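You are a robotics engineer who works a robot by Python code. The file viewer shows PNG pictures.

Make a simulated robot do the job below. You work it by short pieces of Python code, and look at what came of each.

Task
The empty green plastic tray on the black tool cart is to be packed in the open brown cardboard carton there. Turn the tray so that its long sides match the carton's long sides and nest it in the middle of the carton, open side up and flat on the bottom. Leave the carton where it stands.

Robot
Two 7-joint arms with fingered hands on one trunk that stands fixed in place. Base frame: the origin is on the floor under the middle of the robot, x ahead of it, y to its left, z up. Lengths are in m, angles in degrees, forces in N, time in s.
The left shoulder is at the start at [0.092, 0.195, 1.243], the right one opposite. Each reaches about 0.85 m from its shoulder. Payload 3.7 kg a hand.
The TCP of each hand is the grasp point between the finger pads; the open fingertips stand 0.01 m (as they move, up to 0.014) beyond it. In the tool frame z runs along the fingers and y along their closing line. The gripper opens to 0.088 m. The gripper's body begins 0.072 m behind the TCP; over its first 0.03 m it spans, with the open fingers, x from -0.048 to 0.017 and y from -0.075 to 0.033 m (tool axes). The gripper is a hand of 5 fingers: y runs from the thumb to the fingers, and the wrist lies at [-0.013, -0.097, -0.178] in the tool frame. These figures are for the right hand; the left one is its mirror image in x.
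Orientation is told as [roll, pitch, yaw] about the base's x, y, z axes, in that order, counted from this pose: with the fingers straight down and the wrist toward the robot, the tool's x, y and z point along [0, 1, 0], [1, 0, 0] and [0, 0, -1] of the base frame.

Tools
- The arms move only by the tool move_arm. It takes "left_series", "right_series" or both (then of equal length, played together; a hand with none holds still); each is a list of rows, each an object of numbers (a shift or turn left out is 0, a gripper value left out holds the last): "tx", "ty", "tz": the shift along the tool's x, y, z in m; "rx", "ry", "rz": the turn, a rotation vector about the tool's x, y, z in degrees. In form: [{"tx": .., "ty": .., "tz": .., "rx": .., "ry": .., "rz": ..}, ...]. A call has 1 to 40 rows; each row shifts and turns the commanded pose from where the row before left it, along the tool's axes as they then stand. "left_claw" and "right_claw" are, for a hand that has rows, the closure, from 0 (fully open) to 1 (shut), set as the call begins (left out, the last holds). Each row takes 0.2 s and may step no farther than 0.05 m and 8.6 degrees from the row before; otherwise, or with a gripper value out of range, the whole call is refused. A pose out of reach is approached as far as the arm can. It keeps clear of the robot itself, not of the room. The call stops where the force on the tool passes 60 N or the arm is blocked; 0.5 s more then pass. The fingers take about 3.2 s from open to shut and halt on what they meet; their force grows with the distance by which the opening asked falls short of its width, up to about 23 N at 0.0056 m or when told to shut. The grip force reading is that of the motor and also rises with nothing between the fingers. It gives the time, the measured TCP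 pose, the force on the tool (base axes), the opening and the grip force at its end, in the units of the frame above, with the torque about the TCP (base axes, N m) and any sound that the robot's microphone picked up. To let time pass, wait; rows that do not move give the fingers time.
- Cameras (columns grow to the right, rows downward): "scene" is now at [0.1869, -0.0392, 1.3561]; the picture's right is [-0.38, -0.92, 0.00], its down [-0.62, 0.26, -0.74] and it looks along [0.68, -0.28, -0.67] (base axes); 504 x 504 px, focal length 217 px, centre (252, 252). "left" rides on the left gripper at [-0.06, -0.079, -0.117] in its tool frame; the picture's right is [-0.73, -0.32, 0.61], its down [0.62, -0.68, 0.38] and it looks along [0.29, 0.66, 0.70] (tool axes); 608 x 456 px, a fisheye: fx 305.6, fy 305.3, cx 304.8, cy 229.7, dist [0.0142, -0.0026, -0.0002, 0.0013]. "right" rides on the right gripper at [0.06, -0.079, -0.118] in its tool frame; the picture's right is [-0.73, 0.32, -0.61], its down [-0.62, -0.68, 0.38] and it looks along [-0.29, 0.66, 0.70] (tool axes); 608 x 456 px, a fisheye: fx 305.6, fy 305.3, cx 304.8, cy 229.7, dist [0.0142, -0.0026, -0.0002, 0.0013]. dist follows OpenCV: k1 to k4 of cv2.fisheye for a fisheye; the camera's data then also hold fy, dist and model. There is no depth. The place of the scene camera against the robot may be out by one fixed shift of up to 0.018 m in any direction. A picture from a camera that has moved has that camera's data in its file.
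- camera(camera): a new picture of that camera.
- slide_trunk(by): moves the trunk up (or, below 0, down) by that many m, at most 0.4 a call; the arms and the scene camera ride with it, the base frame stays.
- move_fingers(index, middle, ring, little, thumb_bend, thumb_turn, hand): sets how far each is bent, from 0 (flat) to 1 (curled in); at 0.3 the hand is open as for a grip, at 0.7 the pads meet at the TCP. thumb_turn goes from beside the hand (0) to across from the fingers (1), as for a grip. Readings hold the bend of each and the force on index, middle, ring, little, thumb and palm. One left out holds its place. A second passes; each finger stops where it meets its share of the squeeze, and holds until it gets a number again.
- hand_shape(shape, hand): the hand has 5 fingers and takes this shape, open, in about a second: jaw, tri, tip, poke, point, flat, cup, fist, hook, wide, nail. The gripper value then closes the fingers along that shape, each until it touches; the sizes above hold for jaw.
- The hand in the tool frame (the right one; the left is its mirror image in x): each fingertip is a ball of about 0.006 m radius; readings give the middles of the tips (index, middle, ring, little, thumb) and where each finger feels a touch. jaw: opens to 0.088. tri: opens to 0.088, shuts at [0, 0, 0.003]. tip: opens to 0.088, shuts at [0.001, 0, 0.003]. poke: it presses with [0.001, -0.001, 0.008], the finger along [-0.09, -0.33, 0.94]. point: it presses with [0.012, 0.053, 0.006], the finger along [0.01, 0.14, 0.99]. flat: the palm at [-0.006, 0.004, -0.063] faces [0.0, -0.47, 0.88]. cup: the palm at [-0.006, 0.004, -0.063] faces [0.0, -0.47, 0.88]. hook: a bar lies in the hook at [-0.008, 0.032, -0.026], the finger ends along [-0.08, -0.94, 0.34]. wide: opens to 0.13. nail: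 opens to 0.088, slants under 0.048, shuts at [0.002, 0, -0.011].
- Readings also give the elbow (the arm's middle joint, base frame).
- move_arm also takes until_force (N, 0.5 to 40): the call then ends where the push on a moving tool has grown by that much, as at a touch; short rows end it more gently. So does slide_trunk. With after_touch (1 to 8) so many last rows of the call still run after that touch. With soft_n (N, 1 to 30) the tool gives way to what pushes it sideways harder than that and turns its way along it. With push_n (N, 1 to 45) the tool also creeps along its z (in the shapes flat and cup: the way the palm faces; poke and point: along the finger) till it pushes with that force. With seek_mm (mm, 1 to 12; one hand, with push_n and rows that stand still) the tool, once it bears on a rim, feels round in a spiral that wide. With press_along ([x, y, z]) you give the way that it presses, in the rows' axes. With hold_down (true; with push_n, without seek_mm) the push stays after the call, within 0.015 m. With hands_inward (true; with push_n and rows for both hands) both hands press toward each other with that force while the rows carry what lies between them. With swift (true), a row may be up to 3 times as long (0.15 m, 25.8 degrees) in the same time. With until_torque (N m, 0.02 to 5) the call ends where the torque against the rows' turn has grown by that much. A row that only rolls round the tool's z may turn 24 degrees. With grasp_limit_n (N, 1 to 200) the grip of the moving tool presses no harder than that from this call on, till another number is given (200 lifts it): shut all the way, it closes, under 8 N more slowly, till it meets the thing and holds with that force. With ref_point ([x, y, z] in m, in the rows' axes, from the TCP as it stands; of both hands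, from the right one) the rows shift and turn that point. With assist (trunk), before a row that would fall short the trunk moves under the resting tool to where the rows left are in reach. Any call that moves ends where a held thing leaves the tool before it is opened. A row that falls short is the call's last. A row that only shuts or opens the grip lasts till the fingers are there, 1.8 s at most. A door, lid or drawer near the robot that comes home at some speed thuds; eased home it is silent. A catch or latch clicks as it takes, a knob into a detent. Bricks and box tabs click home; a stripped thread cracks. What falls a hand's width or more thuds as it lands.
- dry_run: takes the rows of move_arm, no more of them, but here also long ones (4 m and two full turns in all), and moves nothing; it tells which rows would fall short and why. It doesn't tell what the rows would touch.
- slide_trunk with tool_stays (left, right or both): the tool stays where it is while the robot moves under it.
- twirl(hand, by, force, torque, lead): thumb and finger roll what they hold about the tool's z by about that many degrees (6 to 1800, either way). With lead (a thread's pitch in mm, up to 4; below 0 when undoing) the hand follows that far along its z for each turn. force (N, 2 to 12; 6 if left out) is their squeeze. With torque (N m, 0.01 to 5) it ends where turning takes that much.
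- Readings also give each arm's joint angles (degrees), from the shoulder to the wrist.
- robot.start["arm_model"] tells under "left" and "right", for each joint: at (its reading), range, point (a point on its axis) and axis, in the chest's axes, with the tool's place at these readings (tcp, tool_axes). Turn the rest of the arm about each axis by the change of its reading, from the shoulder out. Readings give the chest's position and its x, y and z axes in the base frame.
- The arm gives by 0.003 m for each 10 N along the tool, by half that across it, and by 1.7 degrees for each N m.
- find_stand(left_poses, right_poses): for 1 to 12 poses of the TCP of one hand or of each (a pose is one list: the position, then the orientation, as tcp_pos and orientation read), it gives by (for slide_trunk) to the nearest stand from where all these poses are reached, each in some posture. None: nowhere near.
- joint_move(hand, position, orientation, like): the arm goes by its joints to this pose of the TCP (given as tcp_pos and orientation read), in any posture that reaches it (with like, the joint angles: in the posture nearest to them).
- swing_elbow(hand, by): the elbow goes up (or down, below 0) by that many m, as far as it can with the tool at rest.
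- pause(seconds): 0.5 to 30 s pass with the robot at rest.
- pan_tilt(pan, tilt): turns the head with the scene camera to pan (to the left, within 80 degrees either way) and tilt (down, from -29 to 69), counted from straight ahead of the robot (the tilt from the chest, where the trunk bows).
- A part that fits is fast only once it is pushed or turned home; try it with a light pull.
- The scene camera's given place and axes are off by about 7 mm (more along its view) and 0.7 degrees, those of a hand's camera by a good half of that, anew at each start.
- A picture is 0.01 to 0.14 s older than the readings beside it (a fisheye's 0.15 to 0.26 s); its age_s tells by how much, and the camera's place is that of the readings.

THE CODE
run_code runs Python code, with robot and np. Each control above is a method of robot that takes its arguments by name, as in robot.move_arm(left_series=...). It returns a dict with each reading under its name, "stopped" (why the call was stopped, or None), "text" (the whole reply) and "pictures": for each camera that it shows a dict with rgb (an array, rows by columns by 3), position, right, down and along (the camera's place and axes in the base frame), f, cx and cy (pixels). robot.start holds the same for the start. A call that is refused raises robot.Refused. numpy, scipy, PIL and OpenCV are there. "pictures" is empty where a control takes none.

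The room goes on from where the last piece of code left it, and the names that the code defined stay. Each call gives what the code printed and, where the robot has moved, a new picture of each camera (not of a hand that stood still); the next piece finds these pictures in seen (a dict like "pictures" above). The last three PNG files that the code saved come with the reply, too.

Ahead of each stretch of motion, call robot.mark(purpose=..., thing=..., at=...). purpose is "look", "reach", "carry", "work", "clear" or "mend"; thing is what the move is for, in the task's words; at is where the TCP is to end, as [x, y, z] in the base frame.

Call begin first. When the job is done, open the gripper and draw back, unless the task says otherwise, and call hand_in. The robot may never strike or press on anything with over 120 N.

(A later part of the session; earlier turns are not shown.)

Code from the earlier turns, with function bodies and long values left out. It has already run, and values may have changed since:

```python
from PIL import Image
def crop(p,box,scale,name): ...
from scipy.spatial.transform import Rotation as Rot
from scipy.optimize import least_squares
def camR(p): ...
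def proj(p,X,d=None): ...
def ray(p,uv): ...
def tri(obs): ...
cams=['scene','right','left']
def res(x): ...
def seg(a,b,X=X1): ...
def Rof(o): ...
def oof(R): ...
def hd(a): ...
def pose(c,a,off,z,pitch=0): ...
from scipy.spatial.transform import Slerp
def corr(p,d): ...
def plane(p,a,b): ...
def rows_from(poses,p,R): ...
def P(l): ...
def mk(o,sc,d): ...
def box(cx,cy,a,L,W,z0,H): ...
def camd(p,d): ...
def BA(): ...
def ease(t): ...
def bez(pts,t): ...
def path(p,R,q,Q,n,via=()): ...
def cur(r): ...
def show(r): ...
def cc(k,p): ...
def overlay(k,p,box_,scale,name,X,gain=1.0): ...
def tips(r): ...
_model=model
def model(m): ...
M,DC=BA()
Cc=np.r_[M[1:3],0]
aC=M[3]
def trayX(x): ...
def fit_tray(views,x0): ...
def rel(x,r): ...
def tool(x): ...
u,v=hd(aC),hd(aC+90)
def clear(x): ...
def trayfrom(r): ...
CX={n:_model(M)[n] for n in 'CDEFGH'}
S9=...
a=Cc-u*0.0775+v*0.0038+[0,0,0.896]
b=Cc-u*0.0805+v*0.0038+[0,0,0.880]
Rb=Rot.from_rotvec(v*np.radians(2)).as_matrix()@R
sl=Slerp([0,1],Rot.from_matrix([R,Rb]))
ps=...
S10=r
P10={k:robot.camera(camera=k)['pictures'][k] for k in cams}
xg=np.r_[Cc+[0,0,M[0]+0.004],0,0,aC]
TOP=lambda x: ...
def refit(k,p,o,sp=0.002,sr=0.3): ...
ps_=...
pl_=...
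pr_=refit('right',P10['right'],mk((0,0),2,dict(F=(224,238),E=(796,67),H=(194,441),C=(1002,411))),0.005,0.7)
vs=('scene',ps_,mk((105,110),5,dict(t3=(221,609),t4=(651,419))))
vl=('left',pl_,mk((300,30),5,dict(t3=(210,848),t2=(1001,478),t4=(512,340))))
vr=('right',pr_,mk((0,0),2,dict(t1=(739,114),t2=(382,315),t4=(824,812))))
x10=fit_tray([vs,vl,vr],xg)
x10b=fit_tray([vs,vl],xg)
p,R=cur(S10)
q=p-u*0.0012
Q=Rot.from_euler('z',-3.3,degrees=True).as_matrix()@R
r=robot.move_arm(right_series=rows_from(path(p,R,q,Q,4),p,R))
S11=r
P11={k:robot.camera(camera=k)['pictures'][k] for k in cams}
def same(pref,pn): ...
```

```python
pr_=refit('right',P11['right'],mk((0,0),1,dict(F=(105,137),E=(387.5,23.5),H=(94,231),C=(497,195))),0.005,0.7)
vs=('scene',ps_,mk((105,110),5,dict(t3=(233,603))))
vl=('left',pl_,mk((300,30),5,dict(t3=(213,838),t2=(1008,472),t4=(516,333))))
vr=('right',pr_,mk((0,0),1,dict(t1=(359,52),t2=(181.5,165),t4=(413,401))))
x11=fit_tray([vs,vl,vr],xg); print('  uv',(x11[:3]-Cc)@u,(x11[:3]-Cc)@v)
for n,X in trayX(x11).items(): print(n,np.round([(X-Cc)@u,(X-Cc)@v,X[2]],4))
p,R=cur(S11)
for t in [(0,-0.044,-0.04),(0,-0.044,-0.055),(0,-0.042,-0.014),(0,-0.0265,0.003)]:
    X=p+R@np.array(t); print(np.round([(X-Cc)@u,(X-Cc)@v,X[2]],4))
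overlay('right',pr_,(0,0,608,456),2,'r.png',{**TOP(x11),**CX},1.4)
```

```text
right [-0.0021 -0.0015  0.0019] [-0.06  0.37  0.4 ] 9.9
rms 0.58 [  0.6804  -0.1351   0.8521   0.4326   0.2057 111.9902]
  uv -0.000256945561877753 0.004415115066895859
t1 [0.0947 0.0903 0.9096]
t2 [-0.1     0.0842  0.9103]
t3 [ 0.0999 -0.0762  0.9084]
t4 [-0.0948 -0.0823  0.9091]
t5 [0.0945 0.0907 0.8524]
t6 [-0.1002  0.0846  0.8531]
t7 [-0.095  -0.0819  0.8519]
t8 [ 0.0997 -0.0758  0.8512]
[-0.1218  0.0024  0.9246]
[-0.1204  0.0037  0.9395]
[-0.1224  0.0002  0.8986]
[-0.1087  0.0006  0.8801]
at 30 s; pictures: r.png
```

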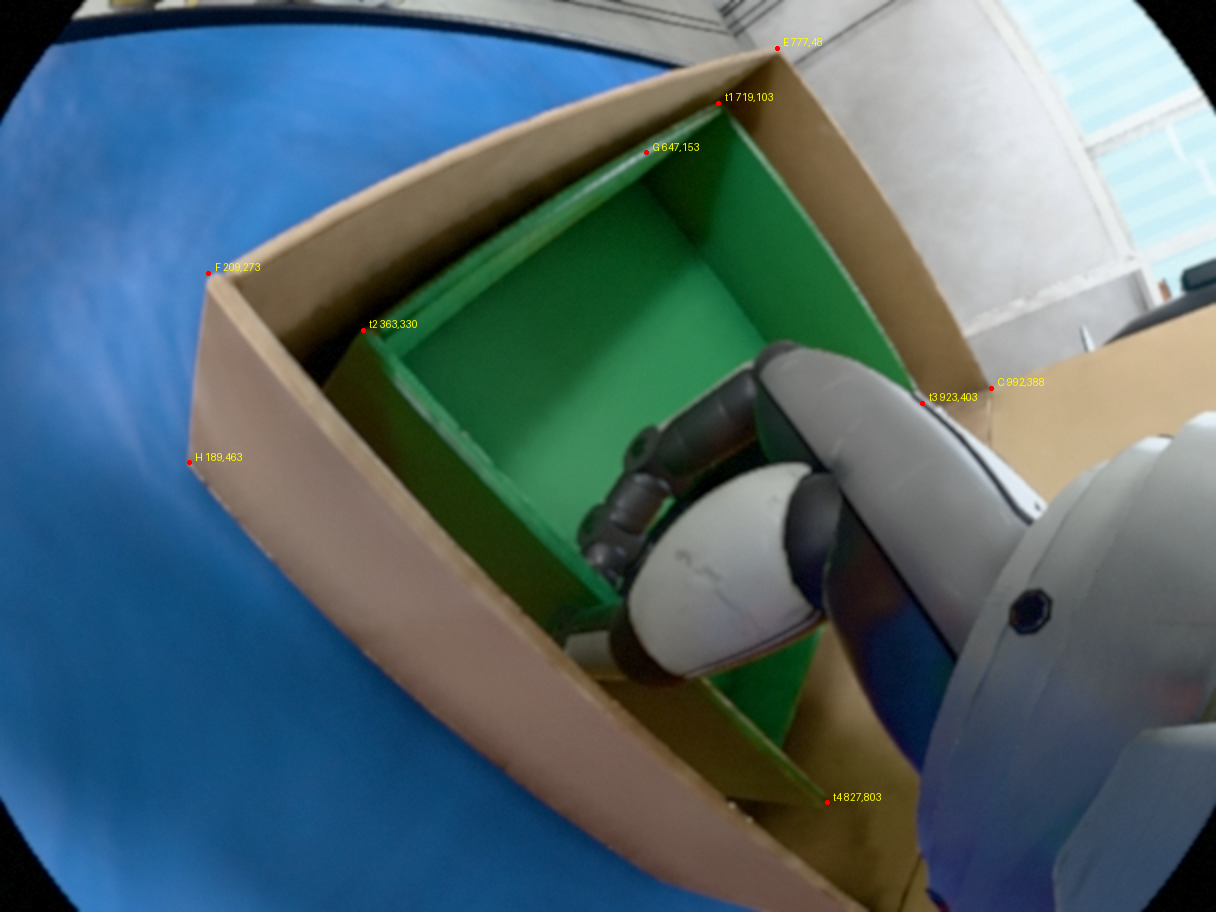

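```python
robot.mark(purpose='clear',thing='green plastic tray',at=[0.55,-0.42,1.08])
r=robot.move_fingers(hand='right',thumb_bend=0.56); show(r)
r=robot.move_fingers(hand='right',index=0.6,middle=0.6,ring=0.6,little=0.6); show(r); S12=r
```

```text
clock: 31.0
left_tcp_pos: [0.5163, -0.0164, 1.1574]
right_tcp_pos: [0.7086, -0.2108, 0.8781]
right_orientation: [-4.5, 6.3, 117.4]
right_ft_force: [-1.2, 1.9, -1.1]
right_mean force: [-0.76, 0.91, -0.44]
right_wrist_torque: [-0.01, 0.0, 0.02]
right_grip_width: 0.0191
right_finger_force: 0.2
right_shape: fingers
right_bend: [0.79, 0.82, 0.81, 0.81, 0.4, 1.0]
right_finger forces: [0.0, 0.0, 0.0, 0.1, 1.9, 0.0]
right_fingertips: [[0.0046, -0.0089, -0.0099], [-0.0085, -0.0097, -0.0176], [-0.0218, -0.0108, -0.0186], [-0.0292, -0.0093, -0.0251], [-0.0031, -0.0398, 0.0022]]
right_touch: [-, -, -, -, [-0.0006, -0.0491, -0.0155]]
right_joint angles: [122.8, 50.2, -67.9, 88.5, 112.4, -93.7, -78.4]
right_elbow: [0.4837, -0.4338, 0.9992]
trunk travel left (down, up): [-0.061, 0.354]
chest position: [0.2375, -0.0001, 1.0443]
chest axes: [[0.7248, -0.0001, -0.689], [0.0, 1.0, -0.0001], [0.689, 0.0001, 0.7248]]
head pan, tilt: [-22.4, 42.3]
stopped None
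clock: 32.3
left_tcp_pos: [0.5162, -0.0164, 1.1575]
right_tcp_pos: [0.7086, -0.2108, 0.8783]
right_orientation: [-4.5, 6.2, 117.4]
right_ft_force: [-1.8, 1.6, 0.3]
right_mean force: [-0.95, 1.78, -0.5]
right_wrist_torque: [0.01, -0.01, -0.02]
right_grip_width: 0.0443
right_finger_force: 0.4
right_shape: fingers
right_bend: [0.6, 0.61, 0.6, 0.62, 0.38, 1.0]
right_finger forces: [0.0, 0.1, 0.1, 0.0, 1.9, 0.0]
right_fingertips: [[0.0047, 0.0167, 0.0029], [-0.01, 0.0165, 0.0036], [-0.0237, 0.0159, 0.0005], [-0.0347, 0.0172, -0.0108], [-0.0039, -0.042, 0.002]]
right_touch: [-, -, -, -, [-0.001, -0.0496, 0.0023]]
right_joint angles: [122.8, 50.2, -67.9, 88.5, 112.4, -93.7, -78.4]
right_elbow: [0.4837, -0.4338, 0.9992]
trunk travel left (down, up): [-0.061, 0.354]
chest position: [0.2375, -0.0001, 1.0443]
chest axes: [[0.7249, -0.0001, -0.6889], [0.0, 1.0, -0.0001], [0.6889, 0.0001, 0.7249]]
head pan, tilt: [-22.4, 42.3]
stopped None
at 32 s; pictures: scene, right
```

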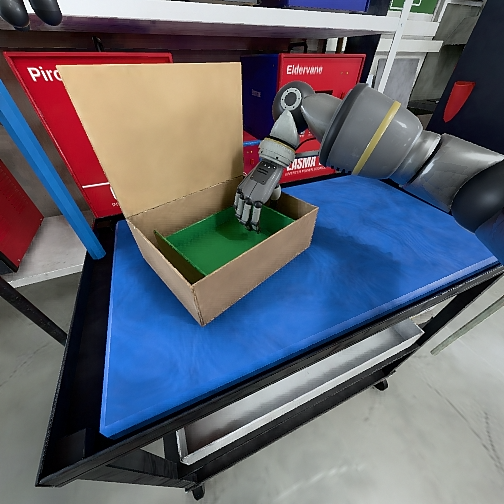

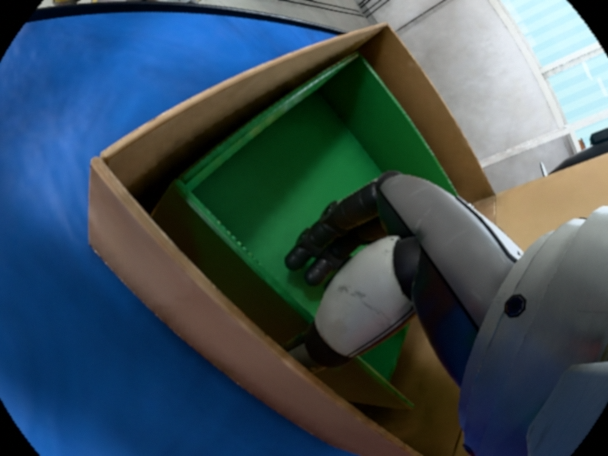

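```python
P12={k:robot.camera(camera=k)['pictures'][k] for k in cams}
overlay('scene',same(ps_,P12['scene']),(105,110,335,340),5,'s.png',{**TOP(xg),**CX},1.3)
overlay('left',same(pl_,P12['left']),(300,30,540,290),5,'l.png',{**TOP(xg),**CX},1.3)
overlay('right',P12['right'],(220,220,440,456),5,'r.png',tips(S12),2.0)
```

```text
at 32 s; pictures: s.png, l.png, r.png
```

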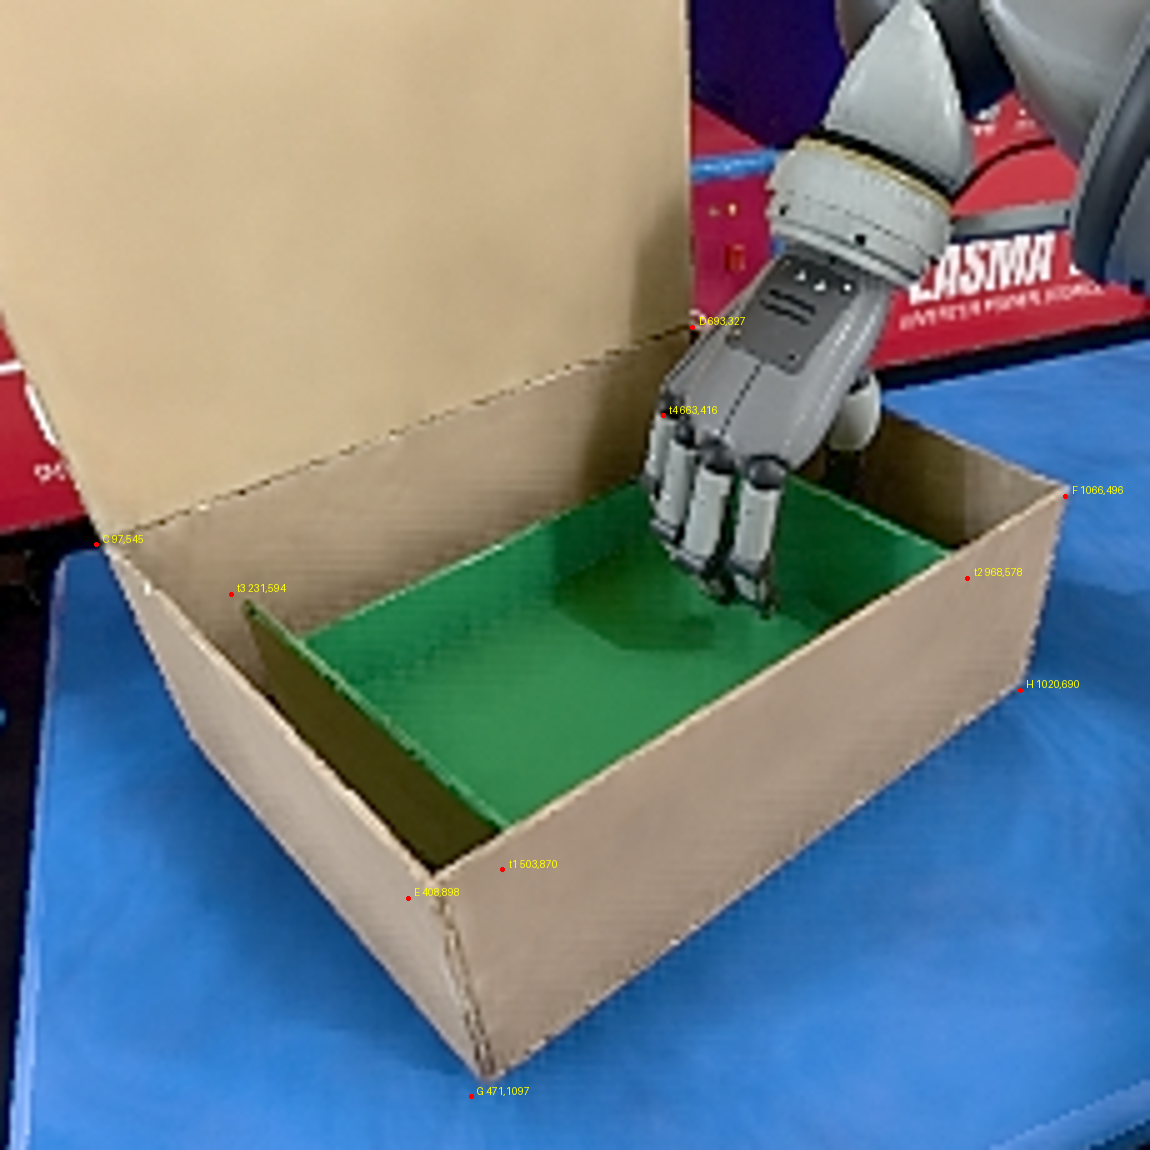

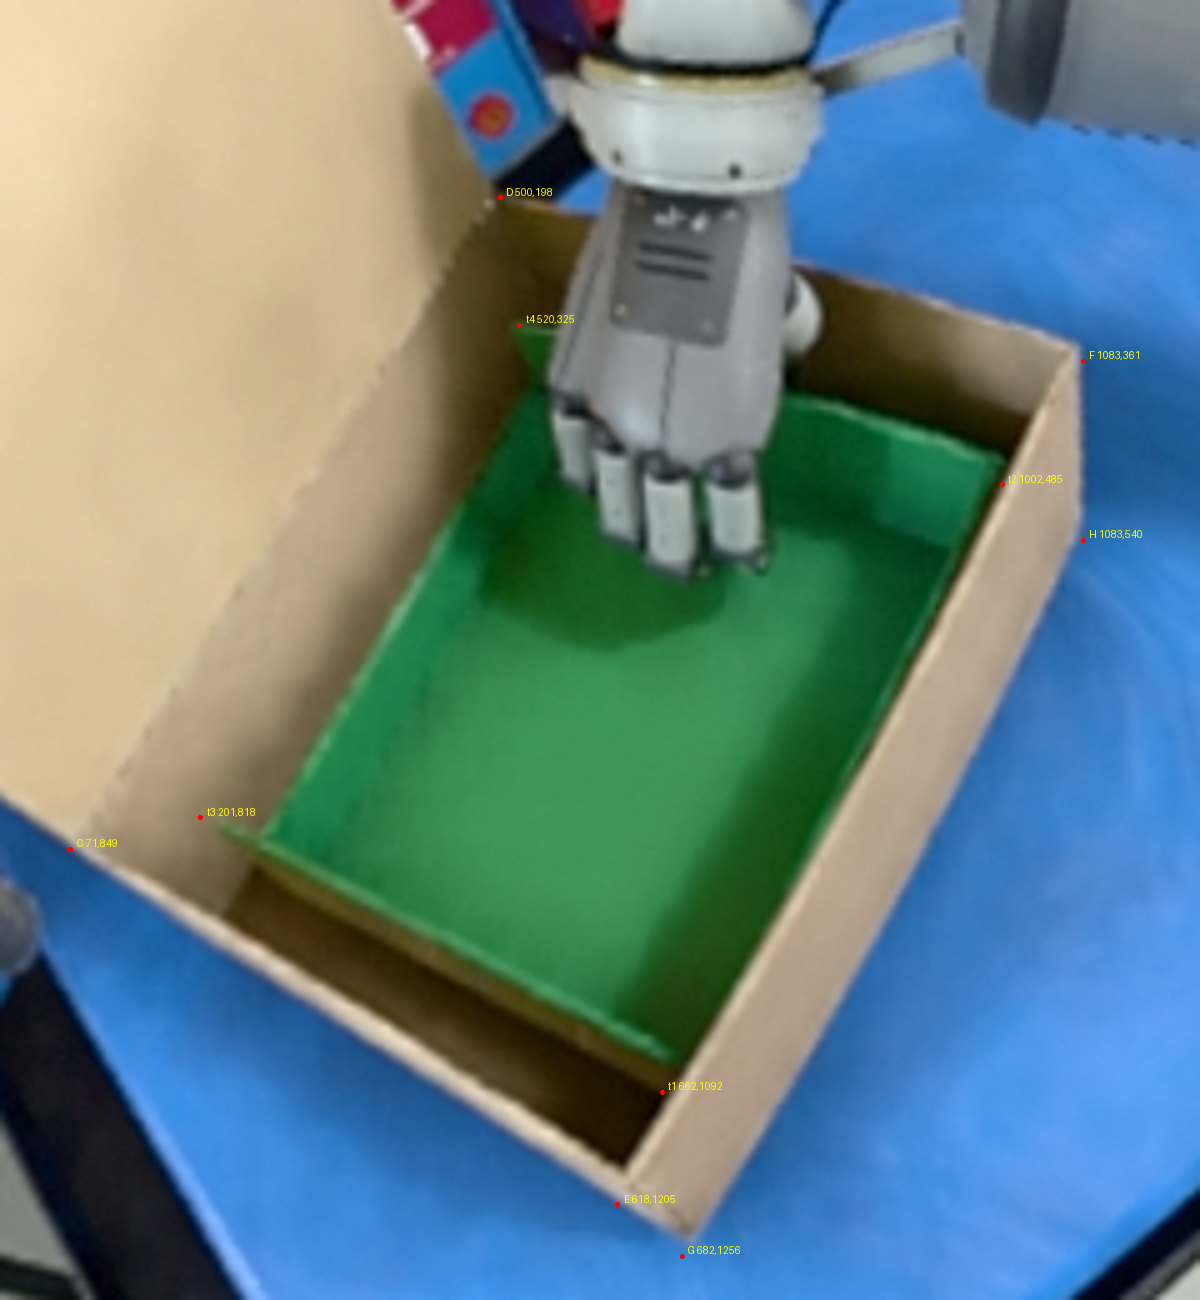

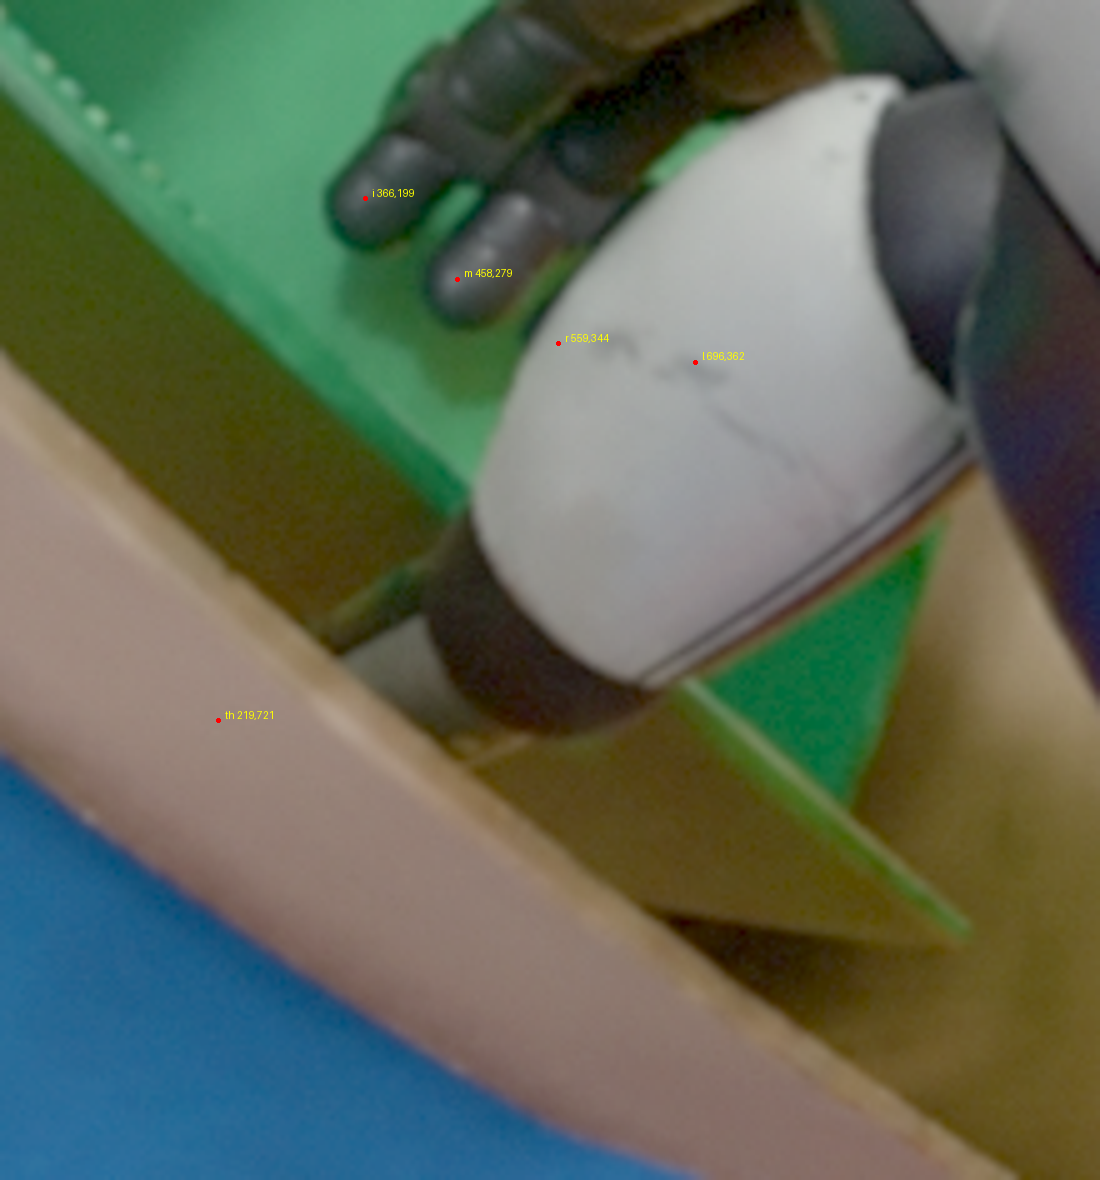

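```python
p,R=cur(S12)
robot.mark(purpose='clear',thing='green plastic tray',at=[0.55,-0.42,1.08])
Ry=lambda a:Rot.from_rotvec(v*np.radians(a)).as_matrix()@R
ps=[(p+u*du+[0,0,dz],Ry(a)) for du,dz,a in [(0.002,0,-1),(0.0045,0.002,-2.5),(0.006,0.006,-3.5),(0.0072,0.012,-4),(0.008,0.021,-4),(0.009,0.032,-4),(0.010,0.046,-4),(0.011,0.062,-4),(0.011,0.078,-4),(0.011,0.092,-4)]]
r=robot.move_arm(right_series=rows_from(ps,p,R),until_force=3); show(r); S13=r
```

```text
clock: 36.7
left_tcp_pos: [0.5162, -0.0165, 1.1575]
right_tcp_pos: [0.7058, -0.2009, 0.9716]
right_orientation: [-4.8, 2.5, 117.3]
right_ft_force: [0.1, -0.1, -0.2]
right_wrist_torque: [0.02, 0.0, 0.01]
right_grip_width: 0.0613
right_finger_force: 0.0
right_shape: fingers
right_bend: [0.6, 0.61, 0.6, 0.6, 0.05, 1.0]
right_finger forces: [0.0, 0.1, 0.1, 0.0, 0.0, 0.0]
right_fingertips: [[0.0047, 0.0167, 0.0029], [-0.01, 0.0165, 0.0036], [-0.0237, 0.0159, 0.0005], [-0.035, 0.018, -0.0094], [-0.007, -0.0581, -0.0028]]
right_joint angles: [131.1, 47.3, -64.2, 84.3, 119.7, -101.1, -72.9]
right_elbow: [0.498, -0.4227, 1.0296]
right joints allow a turn about the tool's z of: [240.0, -100.0]
trunk travel left (down, up): [-0.061, 0.354]
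chest position: [0.2366, 0.0005, 1.0439]
chest axes: [[0.7228, 0.0, -0.691], [0.0, 1.0, 0.0], [0.691, 0.0, 0.7228]]
head pan, tilt: [-22.4, 42.3]
stopped None
at 37 s; pictures: scene, right
```

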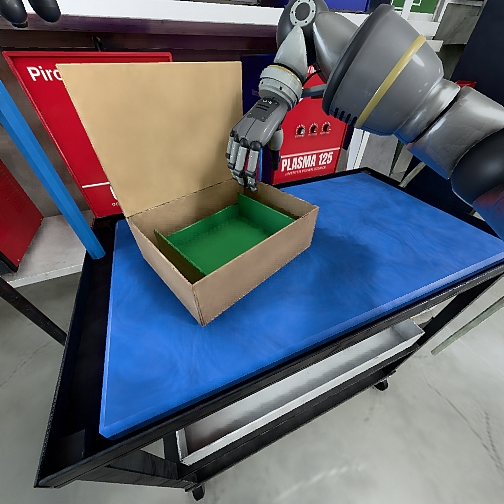

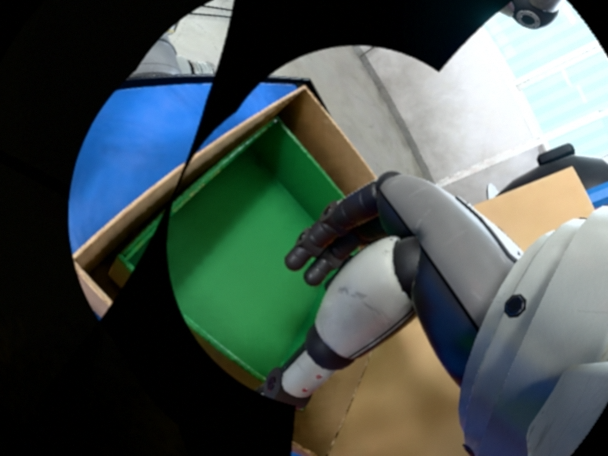

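```python
P13={k:robot.camera(camera=k)['pictures'][k] for k in cams}
def carry(pref,pold,pnew):
    d=np.r_[np.array(pref['position'])-np.array(pold['position']),Rot.from_matrix(camR(pref)@camR(pold).T).as_rotvec()]
    return corr(pnew,d)
s13=carry(ps_,P10['scene'],P13['scene']); l13=carry(pl_,P10['left'],P13['left'])
overlay('scene',s13,(105,110,335,340),5,'s.png',{**TOP(xg),**CX},1.3)
overlay('left',l13,(300,30,540,290),5,'l.png',{**TOP(xg),**CX},1.3)
```

```text
at 37 s; pictures: s.png, l.png
```

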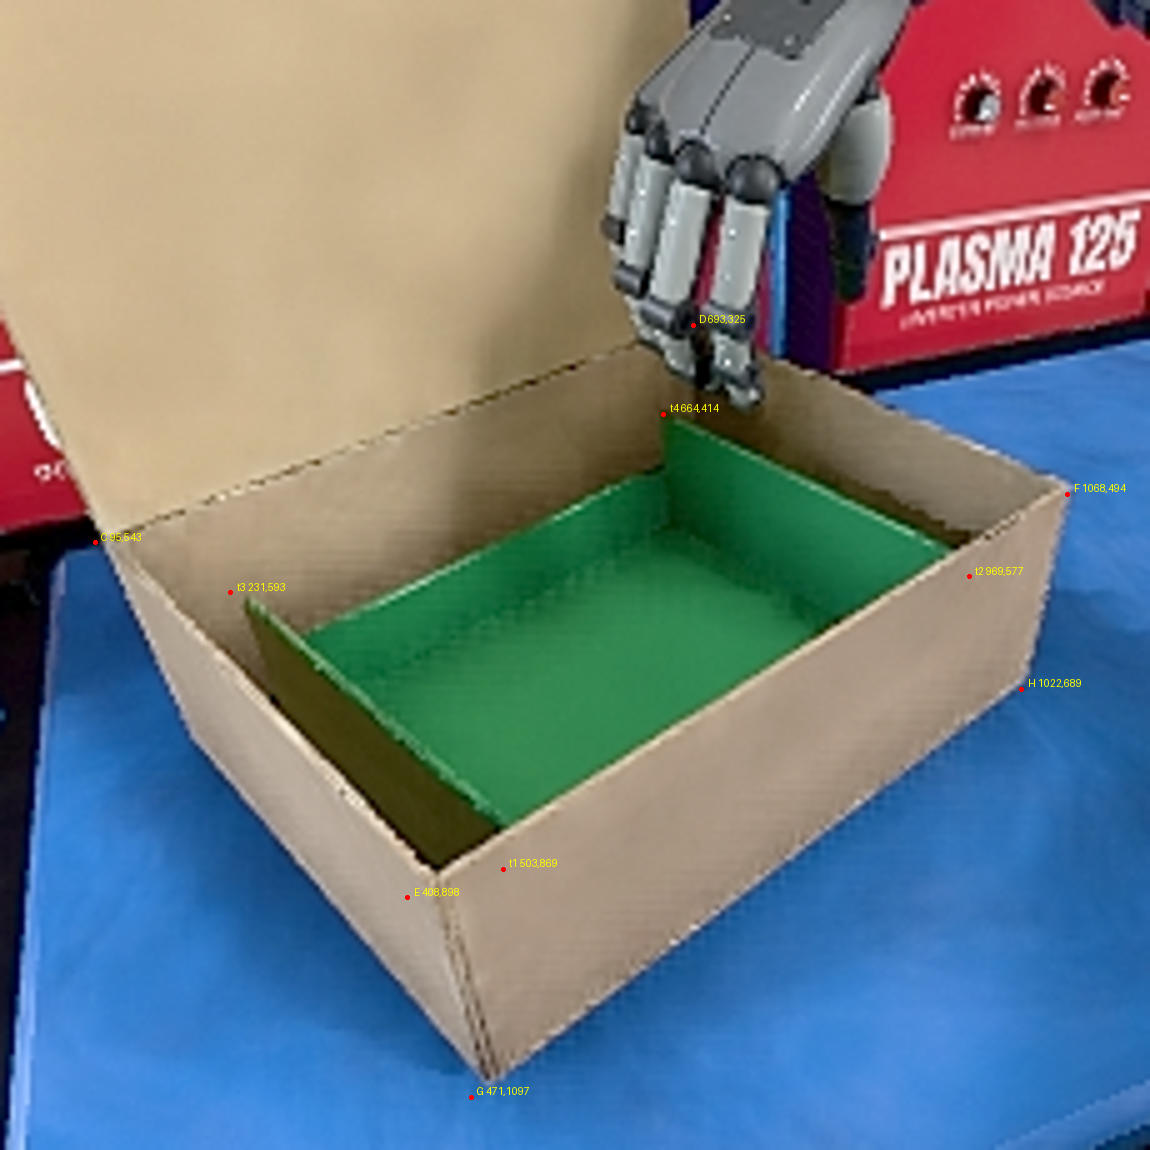

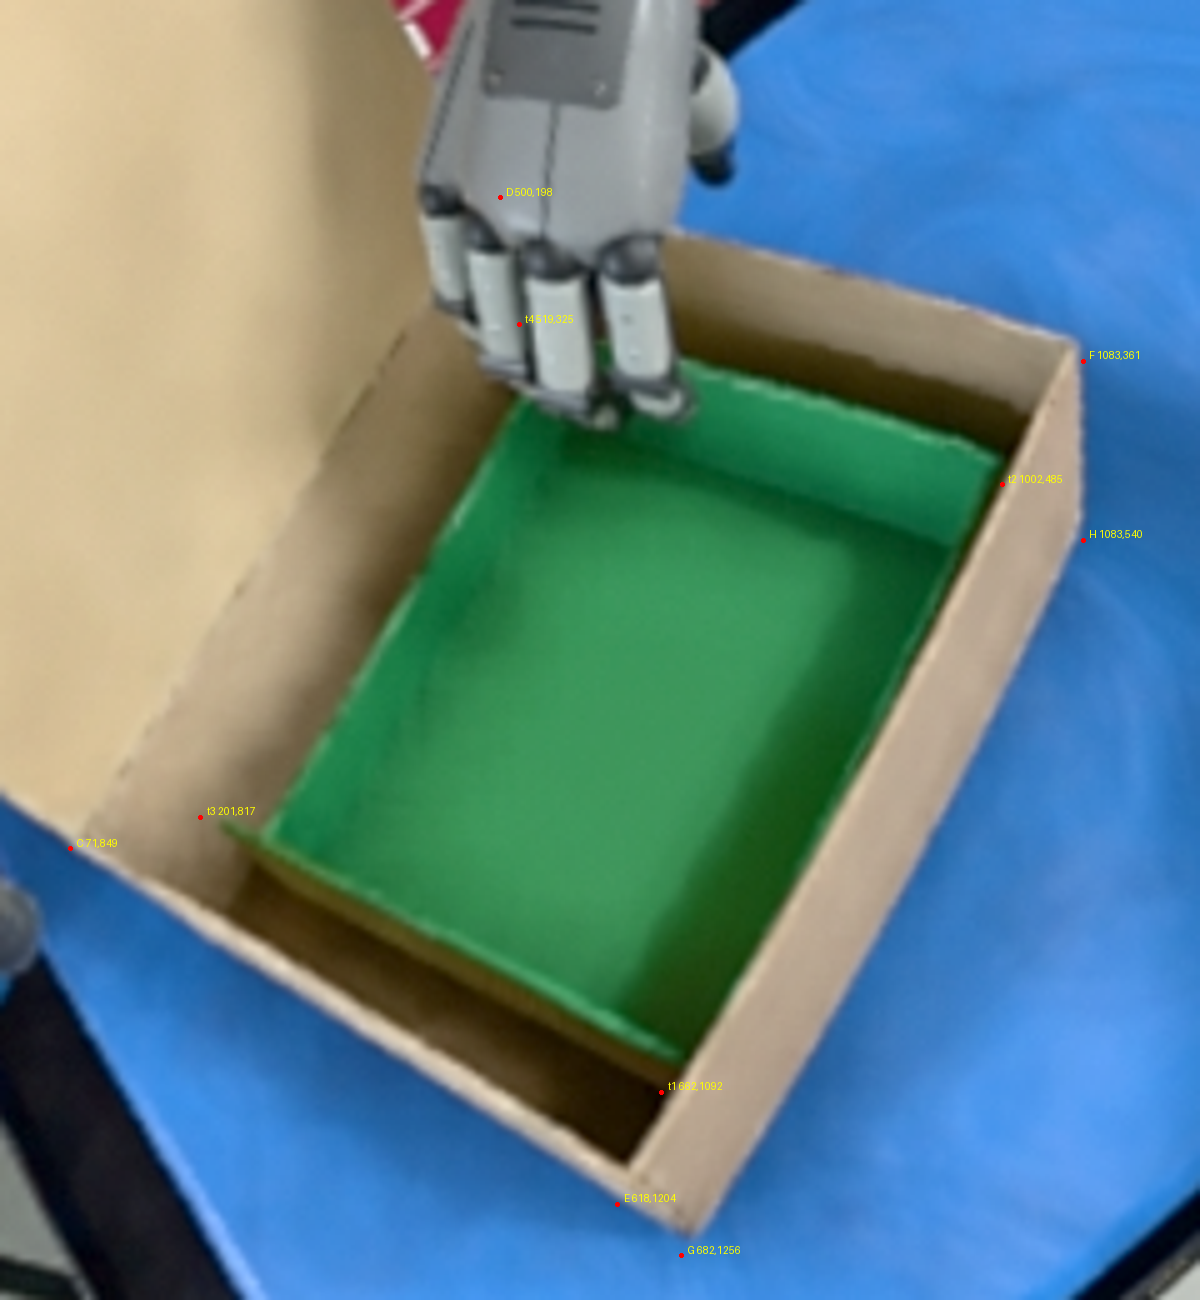

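```python
cv=[('scene',s13,mk((105,110),5,dict(C=(106,539),E=(436,882),F=(1072,484),G=(491,1084),H=(1026,680)))),
    ('left',l13,mk((300,30),5,dict(C=(76,837),E=(628,1183),F=(1079,343),G=(692,1240),H=(1083,525))))]
def fc(c):
    m=M.copy(); m[1:4]=c; X=_model(m)
    return np.concatenate([(proj(cc(k,p),np.array([X[n] for n in o]))-np.array(list(o.values()))).ravel() for k,p,o in cv])
c=least_squares(fc,M[1:4],x_scale=[.01,.01,1]); print('carton shift',c.x-M[1:4],np.sqrt(np.mean(c.fun**2)))
x13=fit_tray([('scene',s13,mk((105,110),5,dict(t3=(244,597),t4=(665,413)))),('left',l13,mk((300,30),5,dict(t3=(218,826),t2=(1007,458),t4=(514,323))))],xg)
d=np.r_[x13[:2]-c.x[:2],0]; print('tray vs carton',d@u,d@v,x13[5]-c.x[2])
p,R=cur(S13); q=np.array([0.56,-0.43,1.08]); Q=Rof([0,0,55])
rows=rows_from(path(p,R,q,Q,15,via=[p+[-0.03,-0.04,0.08]]),p,R)
t=robot.dry_run(right_series=rows)['text']; print(t)
if np.linalg.norm(d)<0.007 and 'every row' in t:
    robot.mark(purpose='clear',thing='green plastic tray',at=[float(x) for x in q])
    r=robot.move_arm(right_series=rows,right_claw=0); show(r)
    Image.fromarray(robot.camera(camera='left')['pictures']['left']['rgb']).resize((1216,912),Image.BICUBIC).save('l.png')
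```

```text
carton shift [ 0.0030063  -0.00409753  0.60516849] 0.37886732665237
rms 0.3 [  0.6832  -0.1386   0.8531  -0.3031  -0.6627 113.3361]
tray vs carton 0.00028955003813648845 0.00435558277499938 2.5350346573479783
every row is in reach
right fingertips at the last pose, as now bent (base frame): [[0.566, -0.414, 1.076], [0.578, -0.423, 1.076], [0.589, -0.43, 1.079], [0.601, -0.436, 1.089], [0.533, -0.482, 1.082]]
clock: 40.1
left_tcp_pos: [0.5164, -0.0166, 1.1573]
right_tcp_pos: [0.5597, -0.4307, 1.08]
right_orientation: [-0.1, -0.4, 55.4]
right_ft_force: [0.3, -0.2, 0.1]
right_wrist_torque: [-0.01, 0.01, -0.01]
right_grip_width: 0.0803
right_finger_force: 0.1
right_shape: jaw
right_bend: [0.31, 0.3, 0.3, 0.32, 0.34, 0.97]
right_finger forces: [0.0, 0.0, 0.0, 0.0, 0.0, 0.0]
right_fingertips: [[0.0046, 0.0492, 0.0024], [-0.0093, 0.0497, 0.0043], [-0.0229, 0.0501, -0.0006], [-0.0358, 0.0477, -0.0169], [0.0, -0.0505, 0.0014]]
right_joint angles: [140.1, 88.4, -55.1, 95.8, 121.7, -101.7, -33.5]
right_elbow: [0.283, -0.5242, 1.0524]
right joints allow a turn about the tool's z of: [90.0, -30.0]
trunk travel left (down, up): [-0.061, 0.354]
chest position: [0.237, -0.0008, 1.045]
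chest axes: [[0.7249, 0.0, -0.6889], [0.0001, 1.0, 0.0], [0.6889, 0.0, 0.7249]]
head pan, tilt: [-22.4, 42.3]
stopped None
at 40 s; pictures: scene, right, l.png
```

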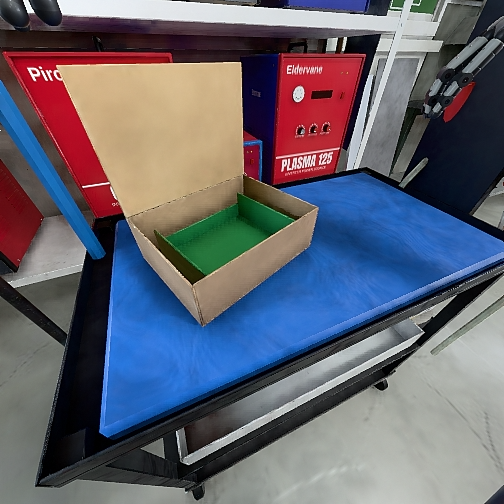

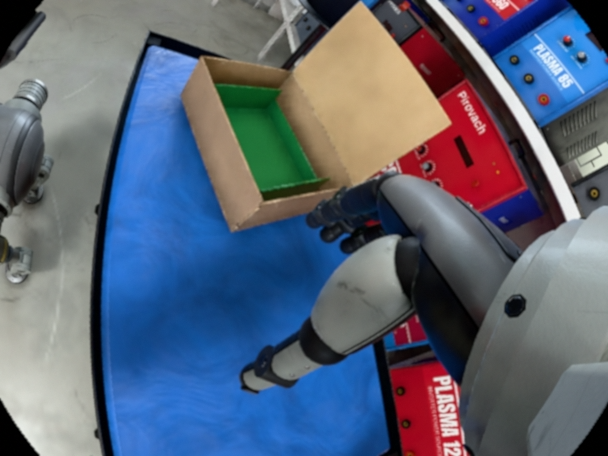

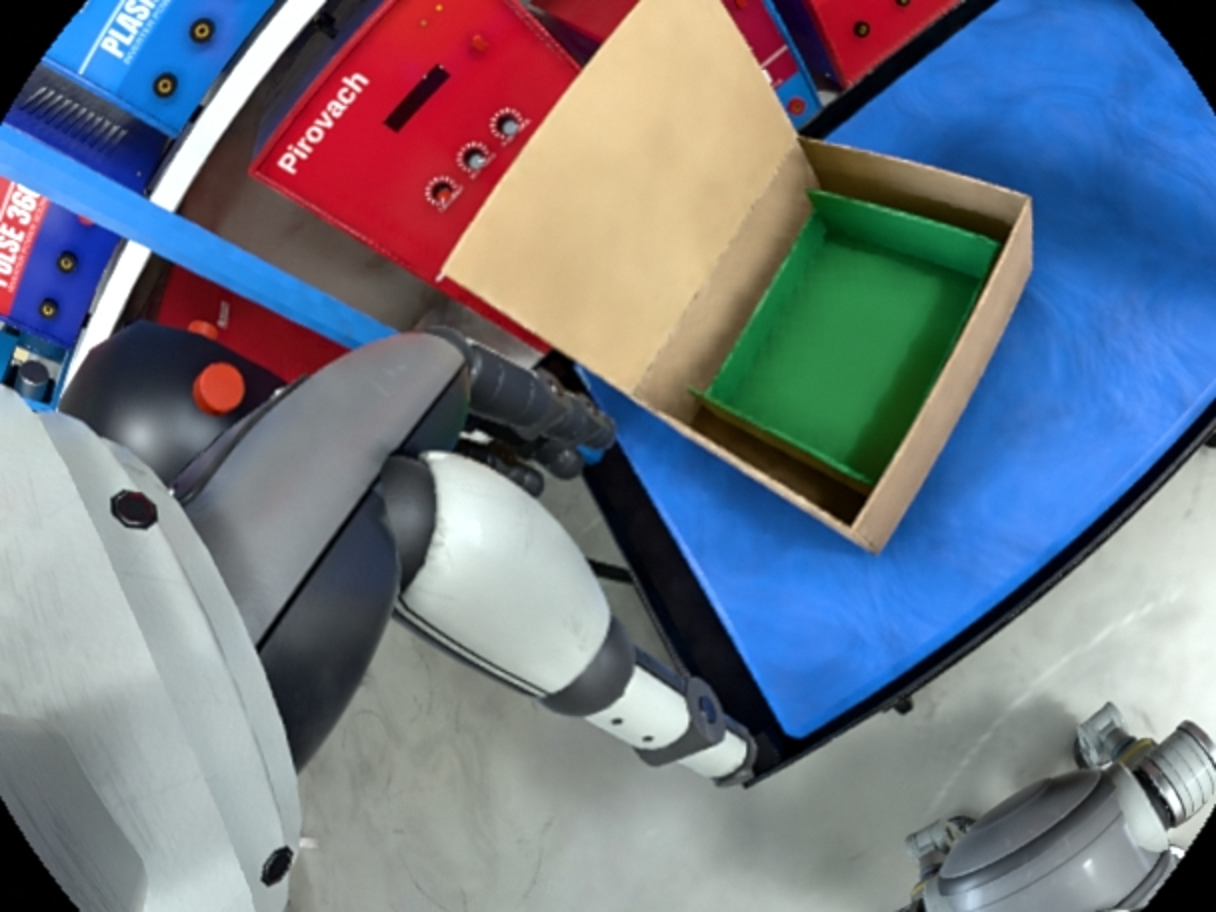

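Request:
hand_in()

```text
Handed in.
```

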